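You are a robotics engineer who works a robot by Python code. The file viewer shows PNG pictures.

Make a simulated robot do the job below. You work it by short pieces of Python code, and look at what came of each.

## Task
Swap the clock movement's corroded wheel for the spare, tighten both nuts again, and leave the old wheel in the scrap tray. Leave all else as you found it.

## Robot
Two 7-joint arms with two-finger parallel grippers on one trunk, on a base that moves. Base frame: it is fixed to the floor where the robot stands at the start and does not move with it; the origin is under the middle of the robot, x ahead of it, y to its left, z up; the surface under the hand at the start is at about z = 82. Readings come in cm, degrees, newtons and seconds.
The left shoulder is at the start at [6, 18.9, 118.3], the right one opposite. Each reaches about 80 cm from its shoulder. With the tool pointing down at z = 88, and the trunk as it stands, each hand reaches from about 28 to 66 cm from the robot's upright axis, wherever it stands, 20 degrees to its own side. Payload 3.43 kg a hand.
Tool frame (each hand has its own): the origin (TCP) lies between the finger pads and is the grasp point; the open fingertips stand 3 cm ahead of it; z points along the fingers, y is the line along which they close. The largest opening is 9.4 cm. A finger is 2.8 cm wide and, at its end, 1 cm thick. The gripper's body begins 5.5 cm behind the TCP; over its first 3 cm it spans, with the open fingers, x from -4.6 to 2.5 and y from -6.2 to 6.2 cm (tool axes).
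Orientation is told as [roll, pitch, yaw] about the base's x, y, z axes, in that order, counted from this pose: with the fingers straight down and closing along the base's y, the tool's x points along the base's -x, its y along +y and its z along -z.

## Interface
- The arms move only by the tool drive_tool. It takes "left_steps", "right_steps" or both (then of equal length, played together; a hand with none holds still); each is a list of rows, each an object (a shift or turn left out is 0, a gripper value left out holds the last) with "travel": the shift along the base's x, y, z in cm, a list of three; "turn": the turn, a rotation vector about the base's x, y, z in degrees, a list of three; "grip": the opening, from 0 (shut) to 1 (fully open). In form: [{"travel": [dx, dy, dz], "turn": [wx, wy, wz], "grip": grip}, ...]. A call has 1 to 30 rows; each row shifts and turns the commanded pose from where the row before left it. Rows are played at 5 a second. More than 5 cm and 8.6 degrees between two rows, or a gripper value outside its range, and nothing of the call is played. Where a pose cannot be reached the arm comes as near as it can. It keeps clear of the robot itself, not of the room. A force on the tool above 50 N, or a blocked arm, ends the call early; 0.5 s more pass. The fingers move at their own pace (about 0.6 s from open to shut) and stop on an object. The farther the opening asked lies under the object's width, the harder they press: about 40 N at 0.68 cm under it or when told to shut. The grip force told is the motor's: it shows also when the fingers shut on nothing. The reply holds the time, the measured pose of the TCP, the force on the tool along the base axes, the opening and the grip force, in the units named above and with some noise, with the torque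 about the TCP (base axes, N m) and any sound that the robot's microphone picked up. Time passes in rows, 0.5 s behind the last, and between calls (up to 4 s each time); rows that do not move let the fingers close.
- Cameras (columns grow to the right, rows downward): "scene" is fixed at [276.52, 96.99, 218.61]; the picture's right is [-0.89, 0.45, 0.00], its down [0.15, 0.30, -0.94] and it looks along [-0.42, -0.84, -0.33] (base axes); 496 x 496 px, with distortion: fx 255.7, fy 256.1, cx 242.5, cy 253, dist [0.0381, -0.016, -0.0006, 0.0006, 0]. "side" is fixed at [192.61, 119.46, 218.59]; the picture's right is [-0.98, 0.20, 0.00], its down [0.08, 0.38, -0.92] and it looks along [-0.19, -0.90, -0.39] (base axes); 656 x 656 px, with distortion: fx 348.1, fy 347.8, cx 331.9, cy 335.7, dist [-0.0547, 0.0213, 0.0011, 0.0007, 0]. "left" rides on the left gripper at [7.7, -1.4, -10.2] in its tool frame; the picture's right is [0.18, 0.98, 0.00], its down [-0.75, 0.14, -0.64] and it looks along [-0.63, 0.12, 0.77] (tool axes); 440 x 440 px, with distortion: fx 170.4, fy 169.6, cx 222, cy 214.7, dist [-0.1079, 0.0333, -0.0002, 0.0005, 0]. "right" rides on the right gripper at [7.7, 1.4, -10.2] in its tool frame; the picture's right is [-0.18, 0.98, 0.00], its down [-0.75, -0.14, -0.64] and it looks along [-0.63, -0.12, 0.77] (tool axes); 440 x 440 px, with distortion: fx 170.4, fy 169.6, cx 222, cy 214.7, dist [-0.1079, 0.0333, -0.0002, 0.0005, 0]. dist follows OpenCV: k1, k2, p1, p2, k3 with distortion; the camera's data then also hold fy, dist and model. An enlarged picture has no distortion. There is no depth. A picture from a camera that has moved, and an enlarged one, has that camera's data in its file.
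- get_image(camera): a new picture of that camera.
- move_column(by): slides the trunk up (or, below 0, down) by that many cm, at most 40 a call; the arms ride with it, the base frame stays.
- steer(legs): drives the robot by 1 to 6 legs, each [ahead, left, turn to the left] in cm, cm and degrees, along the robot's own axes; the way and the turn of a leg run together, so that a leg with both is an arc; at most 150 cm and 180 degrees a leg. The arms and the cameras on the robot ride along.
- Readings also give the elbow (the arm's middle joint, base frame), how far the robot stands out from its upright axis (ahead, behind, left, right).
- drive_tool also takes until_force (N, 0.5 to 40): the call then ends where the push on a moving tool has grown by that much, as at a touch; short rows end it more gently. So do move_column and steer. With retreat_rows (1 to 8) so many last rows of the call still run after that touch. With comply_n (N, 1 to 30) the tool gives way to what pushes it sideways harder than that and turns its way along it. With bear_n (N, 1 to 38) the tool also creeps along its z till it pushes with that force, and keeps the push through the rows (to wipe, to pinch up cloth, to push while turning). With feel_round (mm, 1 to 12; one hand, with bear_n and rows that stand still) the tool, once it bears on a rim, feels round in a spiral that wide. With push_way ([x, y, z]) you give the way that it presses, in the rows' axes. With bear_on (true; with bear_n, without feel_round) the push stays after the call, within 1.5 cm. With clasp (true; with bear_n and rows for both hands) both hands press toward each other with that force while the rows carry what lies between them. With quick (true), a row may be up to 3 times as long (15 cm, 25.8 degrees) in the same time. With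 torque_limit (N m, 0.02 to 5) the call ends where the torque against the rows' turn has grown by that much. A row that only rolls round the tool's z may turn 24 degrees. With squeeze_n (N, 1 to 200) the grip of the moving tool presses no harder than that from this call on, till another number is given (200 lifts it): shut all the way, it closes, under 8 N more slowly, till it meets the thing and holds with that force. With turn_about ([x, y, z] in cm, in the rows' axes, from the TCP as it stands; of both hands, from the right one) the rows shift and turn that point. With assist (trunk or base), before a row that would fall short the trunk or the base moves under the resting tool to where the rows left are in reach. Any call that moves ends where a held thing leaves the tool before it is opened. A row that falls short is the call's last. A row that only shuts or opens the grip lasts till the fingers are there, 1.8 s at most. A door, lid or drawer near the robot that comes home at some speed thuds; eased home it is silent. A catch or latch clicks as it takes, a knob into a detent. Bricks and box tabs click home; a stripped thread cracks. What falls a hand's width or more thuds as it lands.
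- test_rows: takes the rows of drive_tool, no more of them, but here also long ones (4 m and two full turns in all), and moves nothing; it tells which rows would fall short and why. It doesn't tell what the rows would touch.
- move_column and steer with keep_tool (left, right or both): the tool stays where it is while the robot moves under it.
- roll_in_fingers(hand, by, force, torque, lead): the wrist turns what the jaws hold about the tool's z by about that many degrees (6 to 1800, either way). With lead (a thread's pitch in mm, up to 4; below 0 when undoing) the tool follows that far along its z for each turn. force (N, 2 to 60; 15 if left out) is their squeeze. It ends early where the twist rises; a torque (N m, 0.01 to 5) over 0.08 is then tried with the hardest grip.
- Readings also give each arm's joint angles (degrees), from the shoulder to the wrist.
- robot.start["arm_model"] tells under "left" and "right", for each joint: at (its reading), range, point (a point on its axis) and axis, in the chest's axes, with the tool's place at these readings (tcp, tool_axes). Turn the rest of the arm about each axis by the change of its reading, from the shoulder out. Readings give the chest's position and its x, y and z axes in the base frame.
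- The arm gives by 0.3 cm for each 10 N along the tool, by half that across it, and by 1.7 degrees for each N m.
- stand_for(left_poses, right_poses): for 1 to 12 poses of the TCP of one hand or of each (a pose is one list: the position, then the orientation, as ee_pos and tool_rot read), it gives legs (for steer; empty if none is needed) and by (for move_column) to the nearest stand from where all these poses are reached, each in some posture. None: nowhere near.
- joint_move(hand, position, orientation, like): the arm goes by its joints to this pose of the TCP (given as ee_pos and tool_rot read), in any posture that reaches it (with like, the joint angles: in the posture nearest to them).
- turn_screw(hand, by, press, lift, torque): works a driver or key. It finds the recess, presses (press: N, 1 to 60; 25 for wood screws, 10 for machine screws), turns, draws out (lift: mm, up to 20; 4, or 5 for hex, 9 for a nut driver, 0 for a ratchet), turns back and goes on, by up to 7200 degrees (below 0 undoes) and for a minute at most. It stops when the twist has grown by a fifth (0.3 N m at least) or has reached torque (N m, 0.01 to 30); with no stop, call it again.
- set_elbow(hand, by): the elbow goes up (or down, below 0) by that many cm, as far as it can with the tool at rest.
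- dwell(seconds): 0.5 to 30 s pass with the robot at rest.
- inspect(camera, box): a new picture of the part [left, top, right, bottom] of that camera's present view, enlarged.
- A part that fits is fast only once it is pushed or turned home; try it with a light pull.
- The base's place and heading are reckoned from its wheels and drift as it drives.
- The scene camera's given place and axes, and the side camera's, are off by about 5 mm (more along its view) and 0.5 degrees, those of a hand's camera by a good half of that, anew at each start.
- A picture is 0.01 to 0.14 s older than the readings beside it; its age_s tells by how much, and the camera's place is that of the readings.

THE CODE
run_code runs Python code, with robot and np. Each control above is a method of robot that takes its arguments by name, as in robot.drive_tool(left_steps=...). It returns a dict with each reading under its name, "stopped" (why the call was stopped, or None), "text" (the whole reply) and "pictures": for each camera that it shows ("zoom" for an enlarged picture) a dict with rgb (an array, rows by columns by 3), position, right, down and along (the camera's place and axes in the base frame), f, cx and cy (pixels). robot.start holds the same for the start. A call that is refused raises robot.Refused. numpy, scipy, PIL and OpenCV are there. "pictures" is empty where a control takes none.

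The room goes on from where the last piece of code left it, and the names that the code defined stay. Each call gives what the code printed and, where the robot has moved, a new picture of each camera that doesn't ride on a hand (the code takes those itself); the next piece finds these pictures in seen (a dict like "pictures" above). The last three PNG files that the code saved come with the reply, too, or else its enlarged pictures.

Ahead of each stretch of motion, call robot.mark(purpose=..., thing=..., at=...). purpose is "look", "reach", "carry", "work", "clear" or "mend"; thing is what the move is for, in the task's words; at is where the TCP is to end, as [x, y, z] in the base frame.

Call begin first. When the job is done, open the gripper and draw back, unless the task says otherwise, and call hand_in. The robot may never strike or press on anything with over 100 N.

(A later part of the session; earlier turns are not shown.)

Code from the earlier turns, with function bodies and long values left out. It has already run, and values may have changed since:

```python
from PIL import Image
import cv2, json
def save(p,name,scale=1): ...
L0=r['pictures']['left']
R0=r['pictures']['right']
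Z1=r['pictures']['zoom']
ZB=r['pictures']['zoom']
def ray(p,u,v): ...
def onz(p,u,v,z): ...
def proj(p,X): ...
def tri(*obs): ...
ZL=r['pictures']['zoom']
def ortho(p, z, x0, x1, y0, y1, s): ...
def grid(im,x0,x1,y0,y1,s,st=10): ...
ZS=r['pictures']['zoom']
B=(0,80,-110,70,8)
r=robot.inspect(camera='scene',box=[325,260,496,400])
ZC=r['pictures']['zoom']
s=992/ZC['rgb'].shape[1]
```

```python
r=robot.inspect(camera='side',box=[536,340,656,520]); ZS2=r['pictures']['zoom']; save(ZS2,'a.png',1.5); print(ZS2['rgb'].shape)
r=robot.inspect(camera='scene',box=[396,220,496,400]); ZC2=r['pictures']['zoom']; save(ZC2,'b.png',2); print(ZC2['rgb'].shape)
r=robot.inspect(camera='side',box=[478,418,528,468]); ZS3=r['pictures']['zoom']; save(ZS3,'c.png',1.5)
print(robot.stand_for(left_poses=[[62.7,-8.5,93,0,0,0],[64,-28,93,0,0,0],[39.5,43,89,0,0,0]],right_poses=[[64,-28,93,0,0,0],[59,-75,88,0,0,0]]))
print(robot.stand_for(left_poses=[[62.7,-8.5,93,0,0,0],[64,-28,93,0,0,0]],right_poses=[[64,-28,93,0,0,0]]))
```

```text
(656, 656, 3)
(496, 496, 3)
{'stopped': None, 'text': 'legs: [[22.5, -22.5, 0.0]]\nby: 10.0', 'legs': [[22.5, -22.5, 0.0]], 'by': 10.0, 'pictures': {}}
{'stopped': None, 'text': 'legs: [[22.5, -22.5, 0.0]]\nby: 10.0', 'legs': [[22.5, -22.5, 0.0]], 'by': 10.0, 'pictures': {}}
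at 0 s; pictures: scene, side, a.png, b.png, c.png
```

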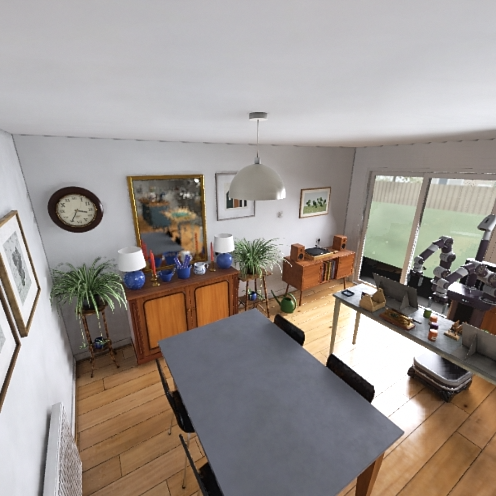

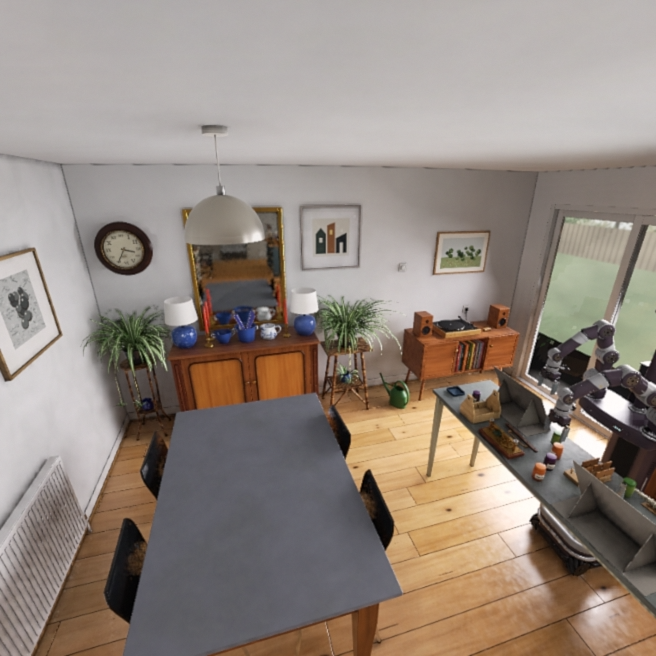

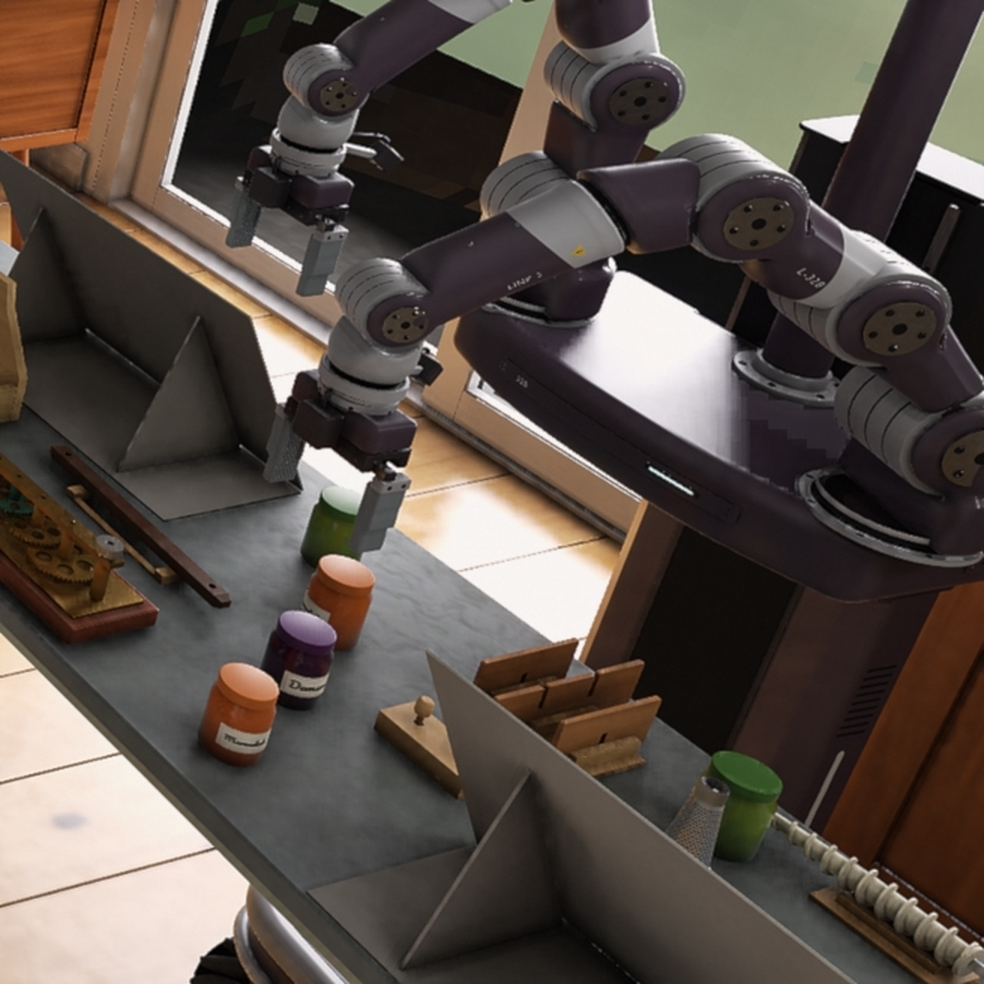

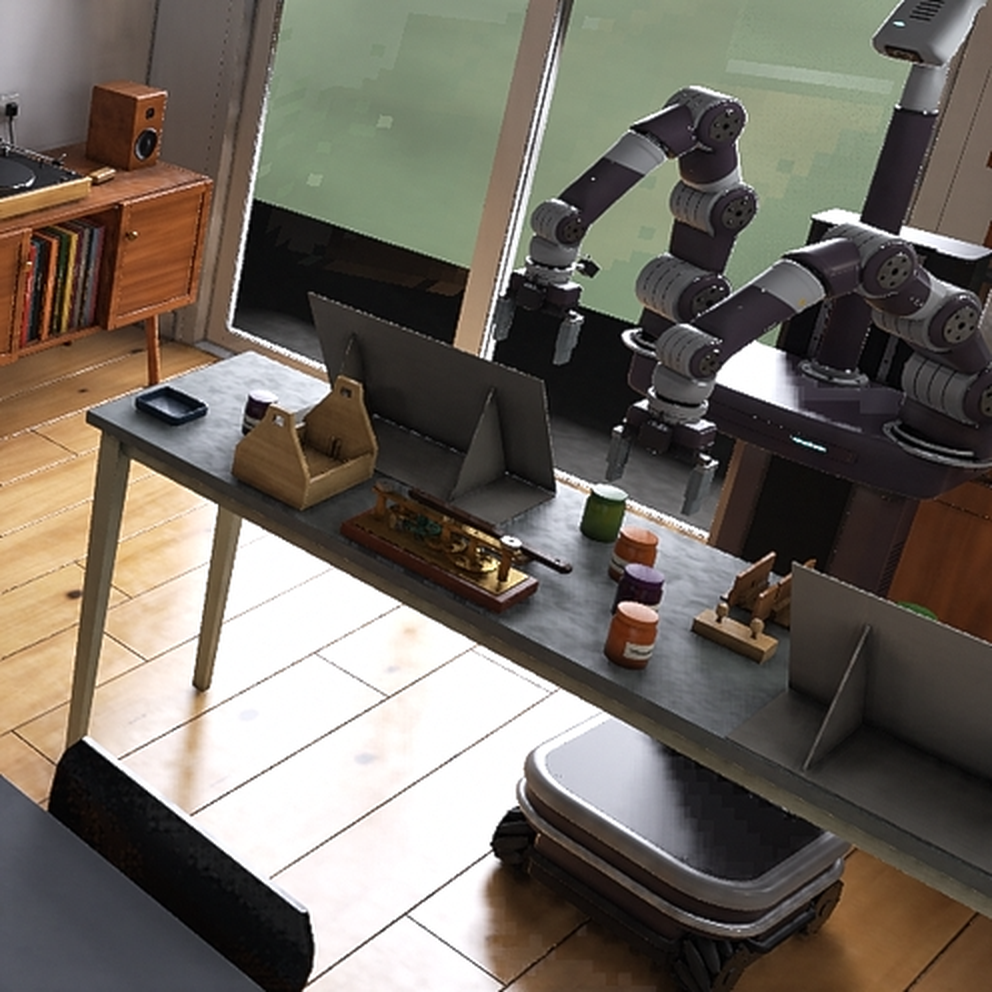

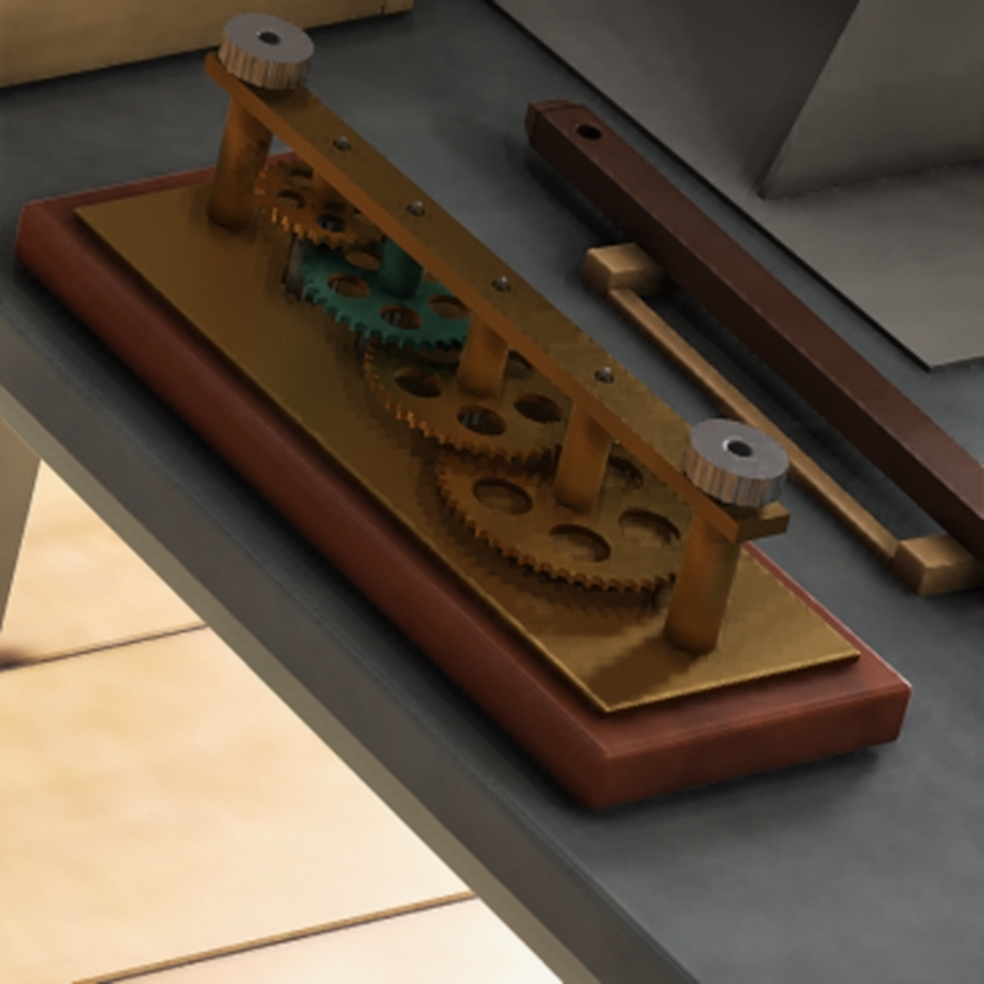

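```python
def T2(a,b): return tri((ZS2,a[0]/1.5,a[1]/1.5),(ZC2,b[0]/2,b[1]/2))
print('LED',T2((670,480),(808,443)))
print('platter bottom left',T2((835,602),(925,500)))
print('platter bottom right',T2((458,352),(630,383)))
print('col top corner',T2((801,123),(812,216)))
print('mast base',T2((785,378),(833,374)))
def onx(p,u,v,x):
    o,d=ray(p,u,v); return o+d*(x-o[0])/d[0]
def ony(p,u,v,y):
    o,d=ray(p,u,v); return o+d*(y-o[1])/d[1]
for x in (-10,-5,0,5):
    print(x,[onx(ZS2,u/1.5,v/1.5,x) for u,v in [(685,527),(795,587),(640,502)]],[onx(ZC2,u/2,v/2,x) for u,v in [(768,455),(853,485),(738,440)]])
for z in (15,20,25):
    print(z,[onz(ZC2,u/2,v/2,z) for u,v in [(525,765),(745,895),(850,850)]])
print('legs',[onz(ZC2,u/2,v/2,0) for u,v in [(202,690)]])
print('jars',T2((247,682),(637,614)),T2((307,630),(645,575)),T2((345,572),(637,537)))
print('dividers',T2((575,641),(772,553)),T2((660,700),(815,560)))
```

```text
LED (array([ 12.93,   5.12, 102.99]), [0.9070104115788777, 0.9070104115788967])
platter bottom left (array([ 10.83,  20.01, 100.32]), [0.8977252314203309, 0.8977252314203528])
platter bottom right (array([  7.14, -23.51,  98.5 ]), [1.3363133914382732, 1.3363133914382996])
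col top corner (array([-15.57, -13.99, 129.98]), [1.0322537140041603, 1.0322537140041539])
mast base (array([ -8.3 ,  -2.  , 107.05]), [0.8980604736024252, 0.8980604736024143])
-10 [array([-10.  ,  -5.86,  83.34]), array([-10.  ,   5.55,  84.75]), array([-10.  , -10.92,  82.76])] [array([-10.  ,  -8.26,  88.9 ]), array([-10.  ,   4.13,  89.59]), array([-10.  , -13.08,  89.44])]
-5 [array([-5.  , -2.77, 86.67]), array([-5.  ,  8.36, 88.05]), array([-5.  , -7.7 , 86.11])] [array([-5.  , -6.42, 91.16]), array([-5.  ,  5.75, 91.84]), array([ -5.  , -11.16,  91.69])]
0 [array([-0.  ,  0.33, 90.01]), array([ 0.  , 11.17, 91.35]), array([ 0.  , -4.49, 89.47])] [array([ 0.  , -4.59, 93.42]), array([ 0.  ,  7.37, 94.09]), array([ 0.  , -9.24, 93.95])]
5 [array([ 5.  ,  3.42, 93.35]), array([ 5.  , 13.98, 94.66]), array([ 5.  , -1.27, 92.82])] [array([ 5.  , -2.75, 95.69]), array([ 5.  ,  8.99, 96.34]), array([ 5.  , -7.32, 96.2 ])]
15 [array([  6.85, -24.54,  15.  ]), array([ 4.22, 12.72, 15.  ]), array([-24.68,  15.69,  15.  ])]
20 [array([ 13.47, -21.56,  20.  ]), array([10.91, 14.79, 20.  ]), array([-17.29,  17.69,  20.  ])]
25 [array([ 20.09, -18.58,  25.  ]), array([17.6 , 16.86, 25.  ]), array([-9.89, 19.68, 25.  ])]
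legs [array([ 28.96, -81.33,   0.  ])]
jars (array([60.52,  8.75, 89.31]), [0.4939041463902971, 0.4939041463902816]) (array([49.47,  3.87, 89.37]), [0.614886459804685, 0.6148864598046848]) (array([38.08, -3.3 , 88.48]), [0.6147873797385232, 0.6147873797385114])
dividers (array([21.84,  8.24, 87.18]), [0.9286823285673446, 0.9286823285673225]) (array([17.62, 13.28, 85.79]), [2.547697746059508, 2.547697746059503])
at 0 s; pictures: none, as the robot has not moved
```

```python
from scipy.spatial.transform import Rotation as Rot
robot.mark(purpose='reach',thing="clock movement's nuts",at=[68.6,-17.7,114])
r=robot.move_column(by=8); print(r['stopped'])
r=robot.steer(legs=[[17,-21,0]]); print(r['text'])
LAST=r
r=robot.get_image(camera='left'); L1=r['pictures']['left']; save(L1,'a.png',2)
r=robot.get_image(camera='right'); R1=r['pictures']['right']; save(R1,'b.png',2)
print(r.keys())
```

```text
None
clock: 3.9
left_ee_pos: [68.3, -17.12, 113.94]
left_tool_rot: [0.2, 0.2, 0.4]
left_ft_force: [-0.1, -0.2, -0.1]
left_moment: [0.01, 0.01, 0.03]
left_gripper_width: 9.38
left_gripper_force: 0.1
left_joint angles: [-18.8, 40.5, 3.5, 81.2, 0.0, 54.9, 18.8]
left_elbow: [45.27, -9.36, 147.33]
right_ee_pos: [47.08, -49.21, 119.0]
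right_tool_rot: [0.1, 0.2, 0.4]
right_ft_force: [-0.8, -0.3, 0.2]
right_moment: [0.01, 0.01, -0.03]
right_gripper_width: 9.4
right_gripper_force: 0.0
right_joint angles: [21.7, -4.3, 14.0, 127.6, 0.0, 42.8, -21.7]
right_elbow: [27.27, -41.34, 157.13]
trunk travel left (down, up): [-83.5, 15.5]
robot x, y, heading: [16.72, -20.57, 0.2]
stands out: [56.6, 26.4, 27.0, 34.8]
chest position: [16.95, -21.06, 126.25]
chest axes: [[1.0, 0.0067, -0.0025], [-0.0067, 1.0, 0.0017], [0.0025, -0.0017, 1.0]]
dict_keys(['stopped', 'text', 'taken', 'pictures'])
at 4 s; pictures: scene, side, a.png, b.png
```

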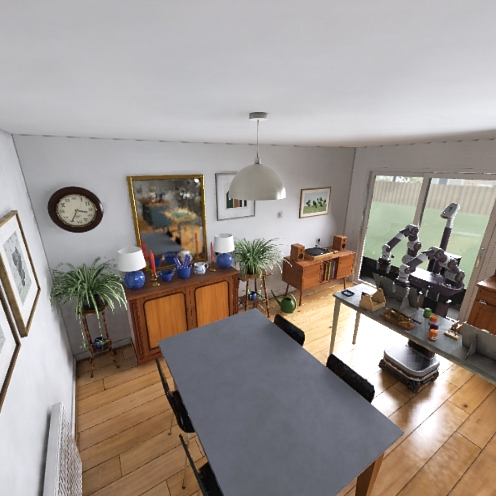

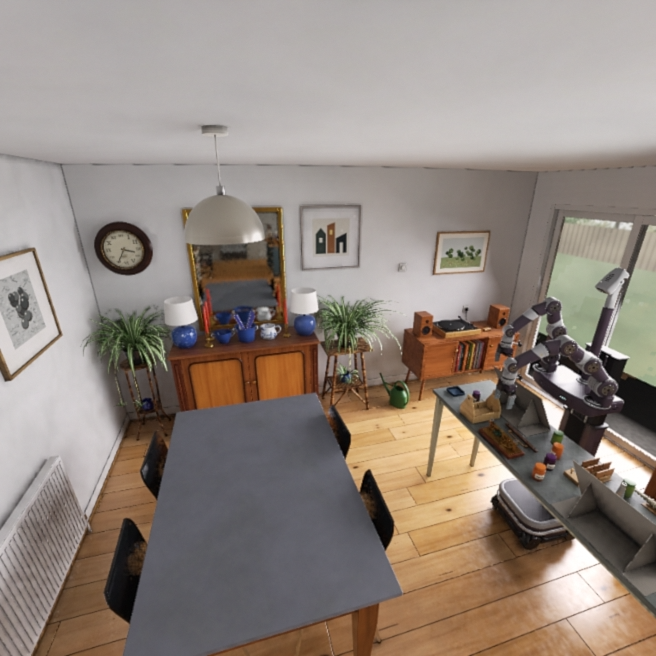

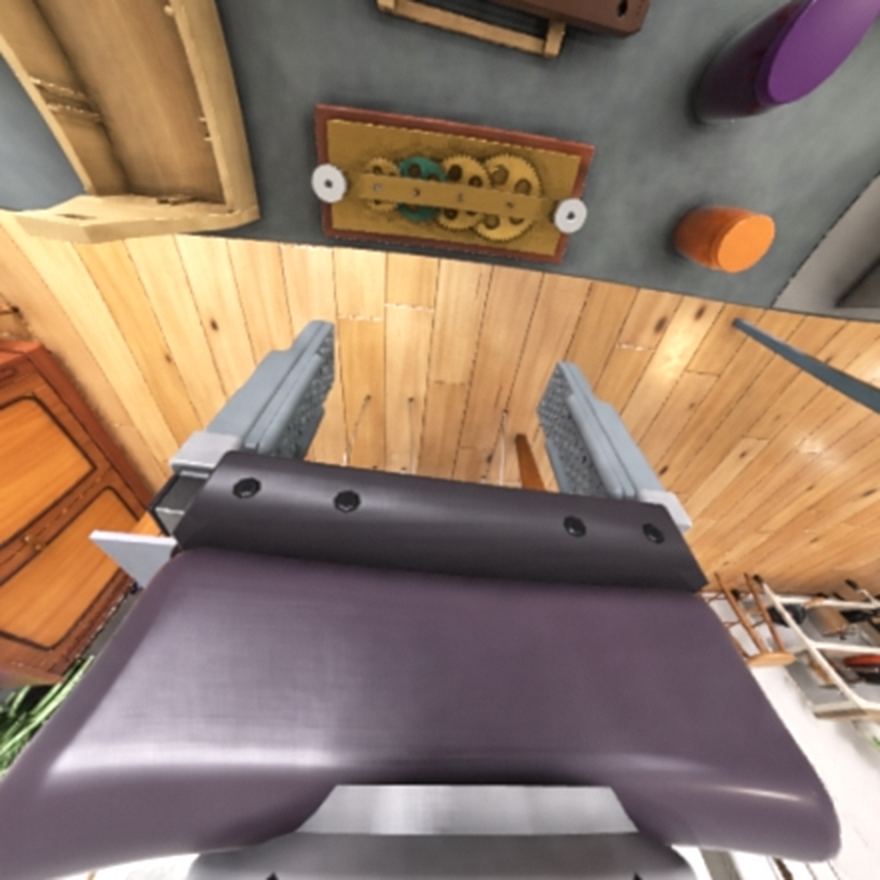

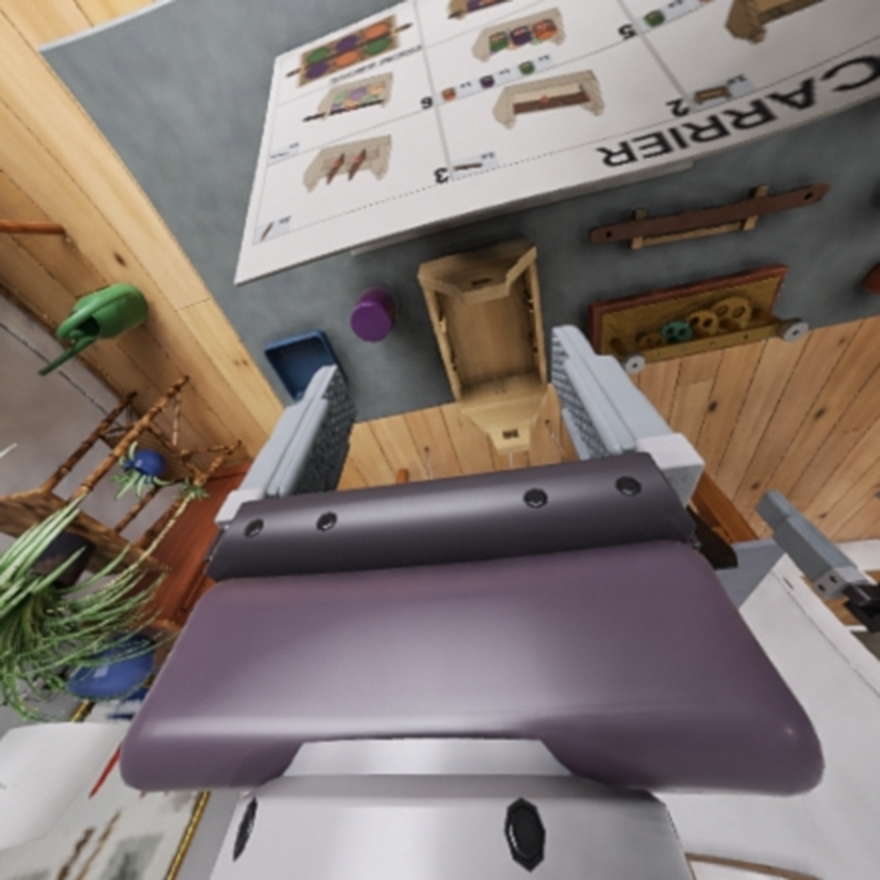

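```python
def RM(rpy): return Rot.from_euler('xyz',rpy,degrees=True).as_matrix()@np.diag([-1.,1,-1])
def zoom(cam,box,name=None,sc=2):
    r=robot.inspect(camera=cam,box=[int(round(b)) for b in box]); p=r['pictures']['zoom']
    if name: save(p,name,sc)
    return p
ZL1=zoom('left',[150,20,300,170],'a.png')
ZR1=zoom('right',[285,90,415,220],'b.png')
ZF1=zoom('left',[140,130,310,260],'c.png')
for p in (L1,ZL1): print({k:v for k,v in p.items() if k!='rgb'})
Rl=RM(LAST['left_tool_rot']); 
np.set_printoptions(precision=4,suppress=True)
print(Rl.T@(L1['position']-LAST['left_ee_pos']),Rl.T@L1['right'],Rl.T@L1['down'],Rl.T@L1['along'])
print(LAST['left_ee_pos'],LAST['left_tool_rot'])
```

```text
{'position': array([ 60.63, -18.8 , 124.25]), 'right': array([-0.19,  0.98,  0.  ]), 'down': array([0.75, 0.14, 0.64]), 'along': array([ 0.63,  0.12, -0.77]), 'f': 170.4, 'cx': 222.0, 'cy': 214.7, 'fy': 169.6, 'dist': array([-0.11,  0.03, -0.  ,  0.  ,  0.  ]), 'model': 'radial', 'age_s': 0.027}
{'position': array([ 60.63, -18.8 , 124.25]), 'right': array([-0.19,  0.98,  0.  ]), 'down': array([0.75, 0.14, 0.64]), 'along': array([ 0.63,  0.12, -0.77]), 'f': 443.7, 'cx': 212.0, 'cy': 557.6, 'age_s': 0.027}
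[  7.7175  -1.5905 -10.2887] [0.1835 0.983  0.0014] [-0.7531  0.1415 -0.6425] [-0.6318  0.1168  0.7663]
[68.3, -17.12, 113.94] [0.2, 0.2, 0.4]
at 4 s; pictures: a.png, b.png, c.png
```

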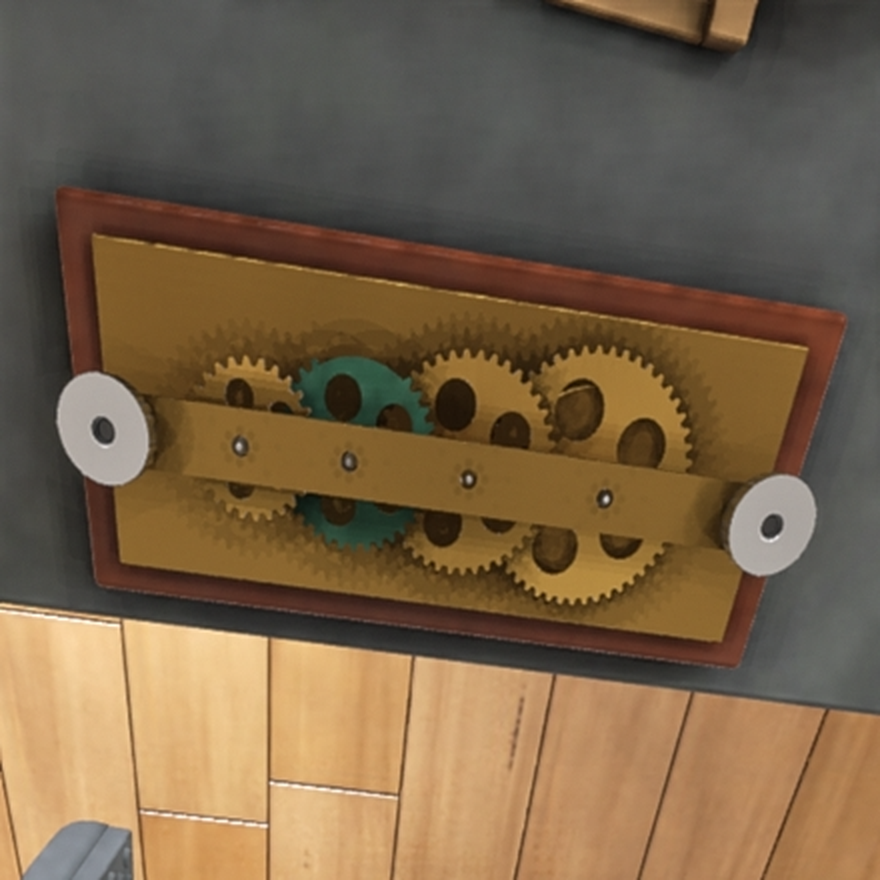

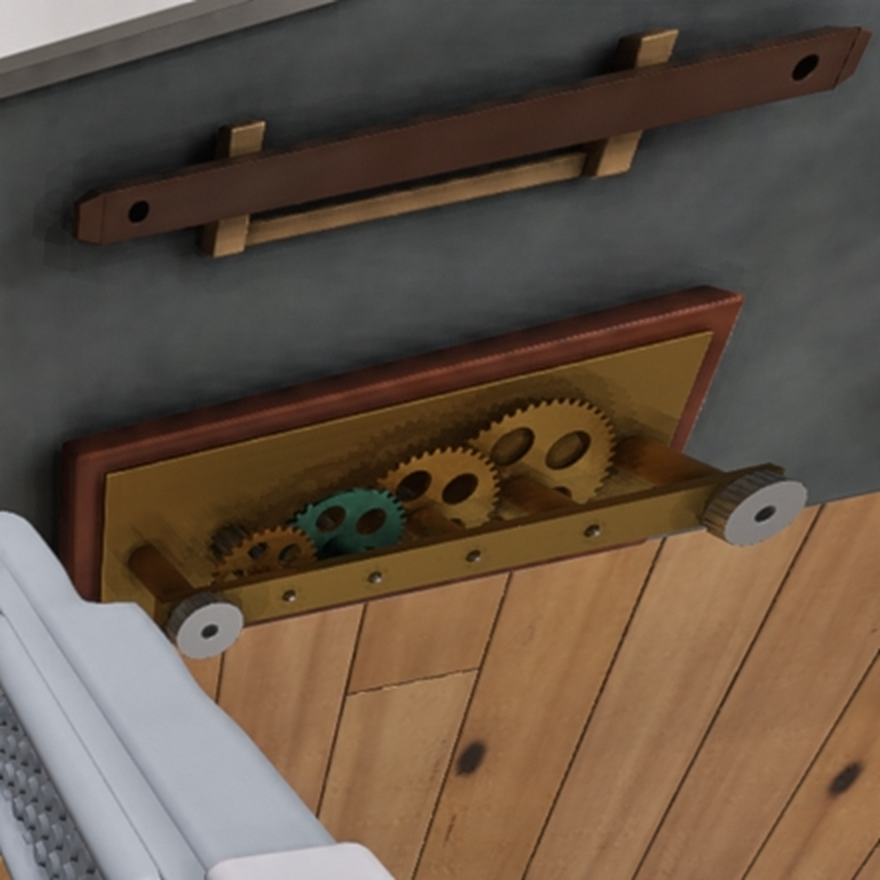

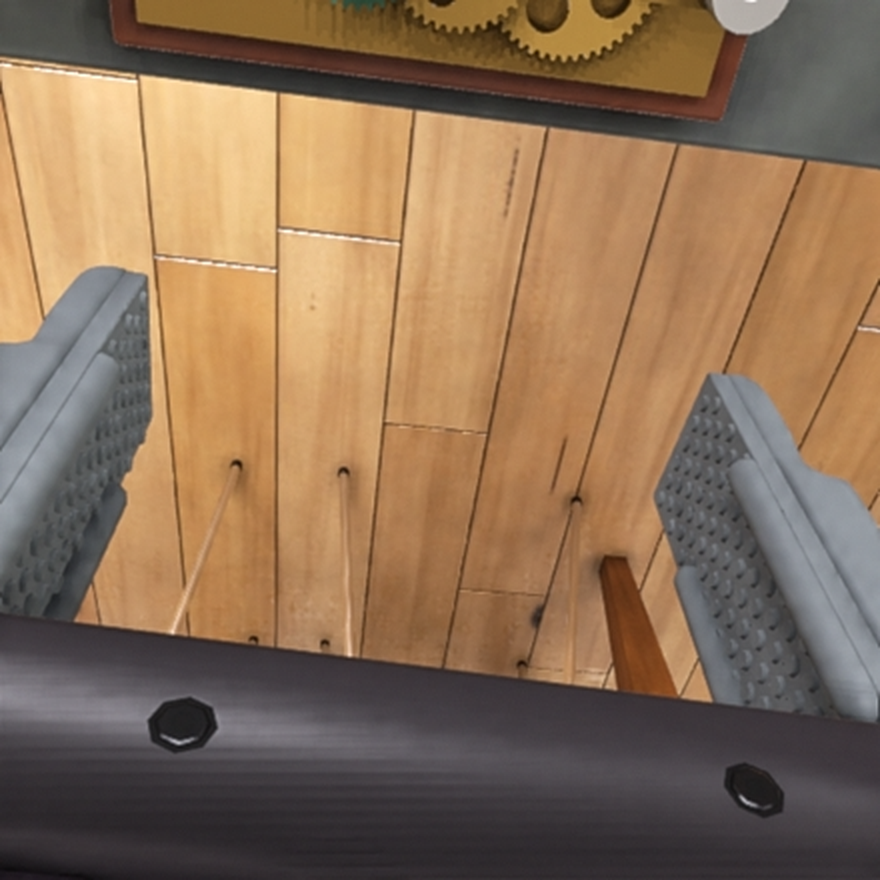

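```python
S=robot.start
Rl0=RM(S['left_tool_rot']); print(Rl0.T@(L0['position']-S['left_ee_pos']),Rl0.T@L0['right'],Rl0.T@L0['down'],Rl0.T@L0['along'])
Rr0=RM(S['right_tool_rot']); print(Rr0.T@(R0['position']-S['right_ee_pos']),Rr0.T@R0['right'],Rr0.T@R0['down'],Rr0.T@R0['along'])
for i in range(4):
    r=robot.dwell(seconds=0.5); p=robot.get_image(camera='left')['pictures']['left']
    Rl=RM(r['left_tool_rot']); print(r['left_ee_pos'],r['left_tool_rot'],p['position'],p['along'],Rl.T@(p['position']-r['left_ee_pos']))
ZL1=zoom('left',[150,20,300,170],'a.png'); ZR1=zoom('right',[285,90,415,220],'b.png')
pts={'nB':((103,430),(209,631)),'p4':((240,446),(290,596)),'p3':((349,461),(376,577)),'p2':((468,479),(474,555)),'p1':((605,498),(593,530)),'nA':((772,526),(765,514)),'c1':((93,234),(106,475)),'c2':((808,348),(712,332))}
for k,(a,b) in pts.items(): print(k,tri((ZL1,a[0]/2,a[1]/2),(ZR1,b[0]/2,b[1]/2)))
```

```text
[  7.81  -1.45 -10.24] [ 0.1836  0.983  -0.0004] [-0.7541  0.1406 -0.6416] [-0.6306  0.1181  0.767 ]
[ 7.8773  1.2273 -9.8941] [-0.1843  0.9829  0.0006] [-0.7529 -0.1408 -0.643 ] [-0.6318 -0.1188  0.766 ]
[68.13, -17.1, 114.09] [0.1, 0.1, 0.4] [ 60.55 -18.51 124.31] [ 0.6299  0.1225 -0.767 ] [  7.6075  -1.3392 -10.2091]
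[68.09, -17.09, 114.12] [0.1, 0.1, 0.4] [ 60.5  -18.49 124.33] [ 0.6303  0.1224 -0.7667] [  7.6174  -1.3292 -10.1991]
[68.1, -17.09, 114.11] [0.1, 0.1, 0.4] [ 60.5  -18.5  124.32] [ 0.6302  0.1224 -0.7668] [  7.6275  -1.3391 -10.1991]
[68.11, -17.09, 114.11] [0.1, 0.1, 0.4] [ 60.51 -18.5  124.32] [ 0.6302  0.1224 -0.7668] [  7.6275  -1.3391 -10.1991]
nB (array([ 63.6773, -27.4827,  91.8217]), [0.17017513837480572, 0.1701751383748178])
p4 (array([ 63.4102, -23.7604,  90.5291]), [0.18214283723132, 0.18214283723129884])
p3 (array([ 63.1526, -20.4577,  90.5004]), [0.18995305209395838, 0.18995305209396546])
p2 (array([ 62.8963, -16.7594,  90.416 ]), [0.18344339526189707, 0.18344339526189313])
p1 (array([ 62.5722, -12.4413,  90.4349]), [0.2134400338878165, 0.21344003388780394])
nA (array([62.2147, -7.4558, 91.7998]), [0.24038892275631113, 0.24038892275632587])
c1 (array([ 59.3741, -29.5525,  84.802 ]), [0.21608691926210558, 0.21608691926210521])
c2 (array([57.6528, -6.0997, 84.8443]), [0.2831458196324845, 0.28314581963248936])
at 6 s; pictures: scene, side, a.png, b.png
```

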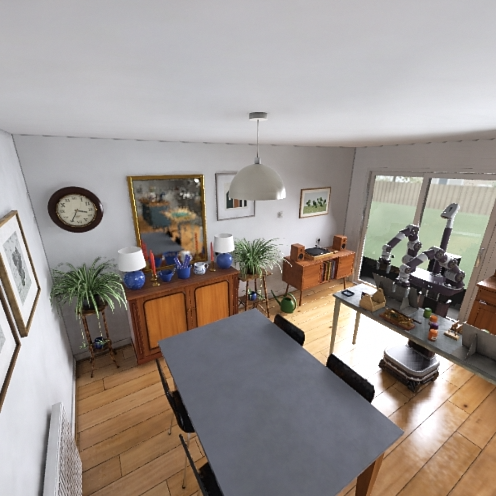

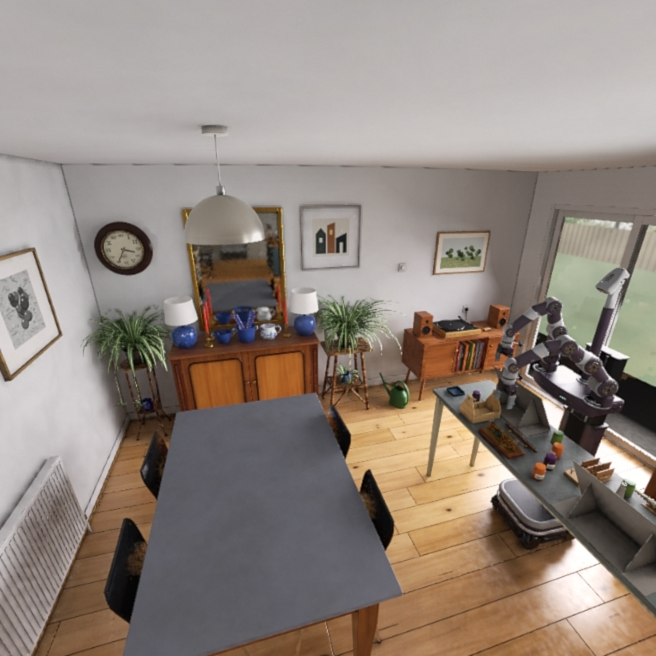

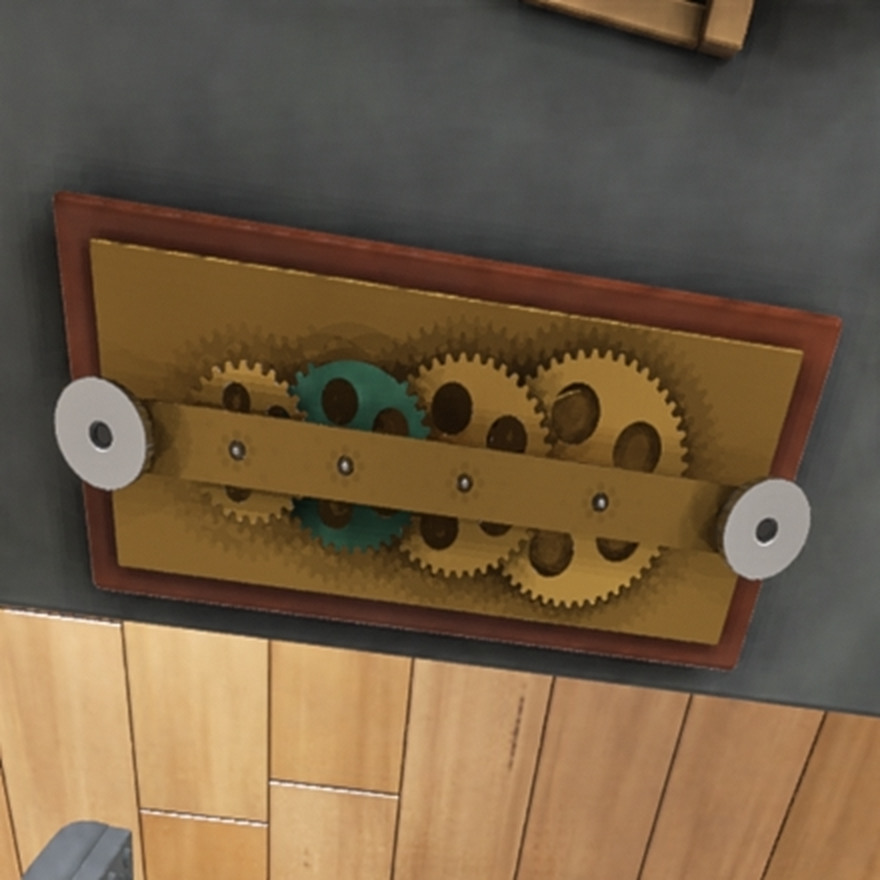

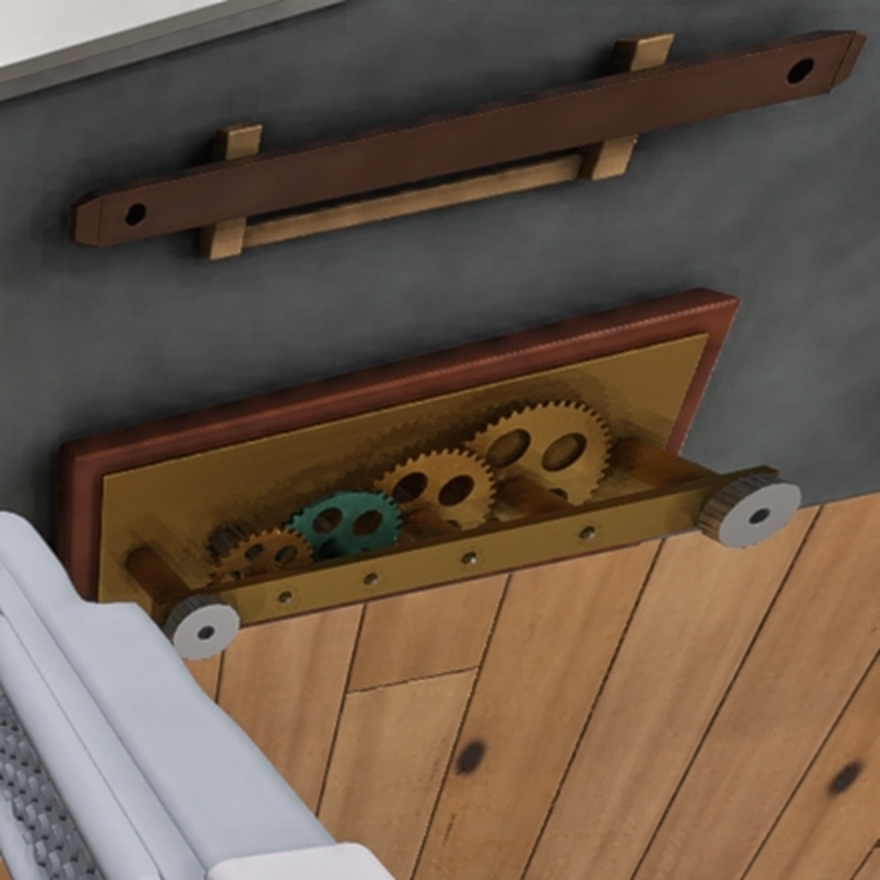

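```python
pts={'nB':((100.5,434),(206,633)),'p4':((237,450),(286,597)),'p3':((345.5,465.5),(372,579)),'p2':((464.5,483),(470,557)),'p1':((600.5,502),(588,532)),'nA':((766.5,530),(759.5,516)),'c1':((90,238),(104,477)),'c2':((803,351),(707,335))}
for k,(a,b) in pts.items(): print(k,tri((ZL1,a[0]/2,a[1]/2),(ZR1,b[0]/2,b[1]/2)))
FL=zoom('left',[120,150,195,225],'a.png'); FR=zoom('left',[255,170,330,245],'b.png')
def frame(p): return np.array([p['right'],p['down'],p['along']]).T
def ortho3(M):
    U,_,V=np.linalg.svd(M); return U@V
MNT={'left':(np.array([7.7,-1.4,-10.2]),ortho3(np.array([[0.1836,0.983,0],[-0.7535,0.1408,-0.642],[-0.631,0.118,0.7667]]).T)),
     'right':(np.array([7.7,1.4,-10.2]),ortho3(np.array([[-0.1836,0.983,0],[-0.7535,-0.1408,-0.642],[-0.631,-0.118,0.7667]]).T))}
def toolpose(p,h='left'):
    t,M=MNT[h]; R=ortho3(frame(p))@M.T; return p['position']-R@t,R
def intool(p,h='left'):
    t,M=MNT[h]; q=dict(p); q['position']=t; q['right'],q['down'],q['along']=M.T; return q
def overlay(p,P,name,sc=2,col=(255,0,0),lines=None):
    im=np.array(Image.fromarray(np.asarray(p['rgb']).astype(np.uint8)).resize((int(p['rgb'].shape[1]*sc),int(p['rgb'].shape[0]*sc)),Image.LANCZOS))
    for X in P:
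        u=(proj(p,X)+0.0)*sc; cv2.drawMarker(im,(int(round(u[0])),int(round(u[1]))),col,cv2.MARKER_CROSS,9,1)
    for l in (lines or []):
        U=np.array([proj(p,X)*sc for X in l]); cv2.polylines(im,[np.round(U*16).astype(np.int32)],False,(0,255,255),1,cv2.LINE_AA,4)
    Image.fromarray(im).save(name)
for p,n,s in ((FL,'a.png',-1),(FR,'b.png',1)):
    overlay(intool(p),[[x,s*4.69,z] for x in (-1.4,0,1.4) for z in (0,1,2,3)],n)
```

```text
nB (array([ 63.7855, -27.5663,  91.7783]), [0.16482174264710564, 0.1648217426471131])
p4 (array([ 63.5199, -23.8509,  90.4116]), [0.16243953251858143, 0.16243953251858712])
p3 (array([ 63.2795, -20.5448,  90.4197]), [0.176445346532267, 0.17644534653225274])
p2 (array([ 63.0144, -16.8345,  90.34  ]), [0.17417071845664758, 0.17417071845665555])
p1 (array([ 62.6955, -12.5223,  90.3368]), [0.20169779060972515, 0.2016977906097209])
nA (array([62.3354, -7.5319, 91.7029]), [0.22326407779541155, 0.2232640777953946])
c1 (array([ 59.469 , -29.6384,  84.7998]), [0.19582370834354285, 0.19582370834355292])
c2 (array([57.7528, -6.2196, 84.8171]), [0.2816337472347706, 0.2816337472347686])
at 6 s; pictures: a.png, b.png
```

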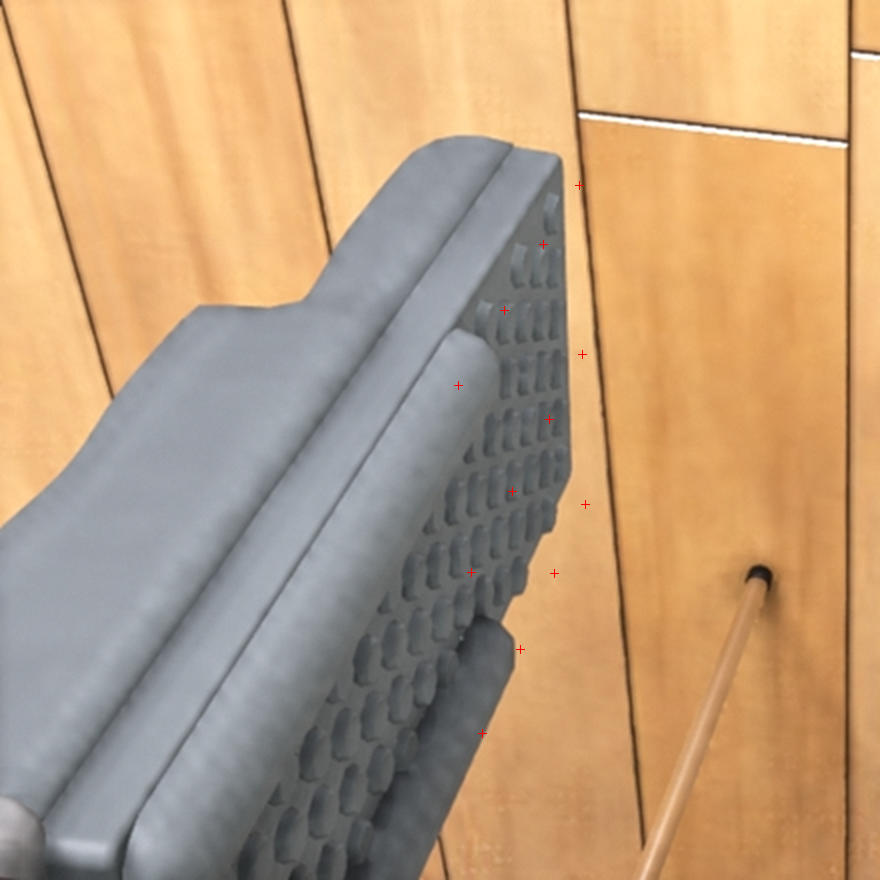

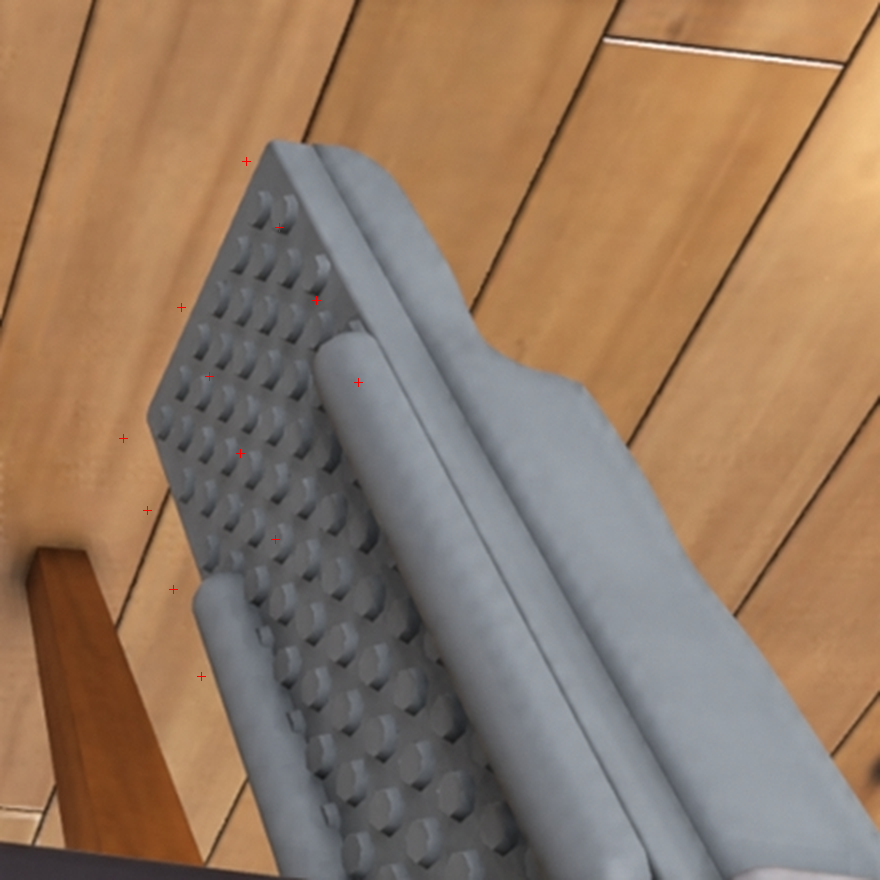

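```python
np.set_printoptions(precision=3,suppress=True)
for z in (2.8,3,3.2):
    print(z,[onz(intool(p),u/2,v/2,z) for p,u,v in ((FL,563,155),(FL,571,478),(FR,272,140),(FR,147,418))])
RL=zoom('right',[125,170,200,245],'a.png'); RR=zoom('right',[255,150,330,225],'b.png')
B=(50,72,-38,0,30)
Image.fromarray(grid(ortho(ZL1,90.2,*B),*B,st=2)).save('c.png')
print(toolpose(ZL1))
```

```text
2.8 [array([ 1.702, -4.748,  2.8  ]), array([-1.028, -4.748,  2.8  ]), array([1.703, 4.725, 2.8  ]), array([-1.02 ,  4.728,  2.8  ])]
3 [array([ 1.609, -4.799,  3.   ]), array([-1.163, -4.8  ,  3.   ]), array([1.611, 4.819, 3.   ]), array([-1.154,  4.822,  3.   ])]
3.2 [array([ 1.517, -4.851,  3.2  ]), array([-1.297, -4.851,  3.2  ]), array([1.519, 4.914, 3.2  ]), array([-1.288,  4.917,  3.2  ])]
(array([ 68.198, -17.045, 114.119]), array([[-1.   , -0.006, -0.   ],
       [-0.006,  1.   ,  0.001],
       [ 0.   ,  0.001, -1.   ]]))
at 6 s; pictures: a.png, b.png, c.png
```

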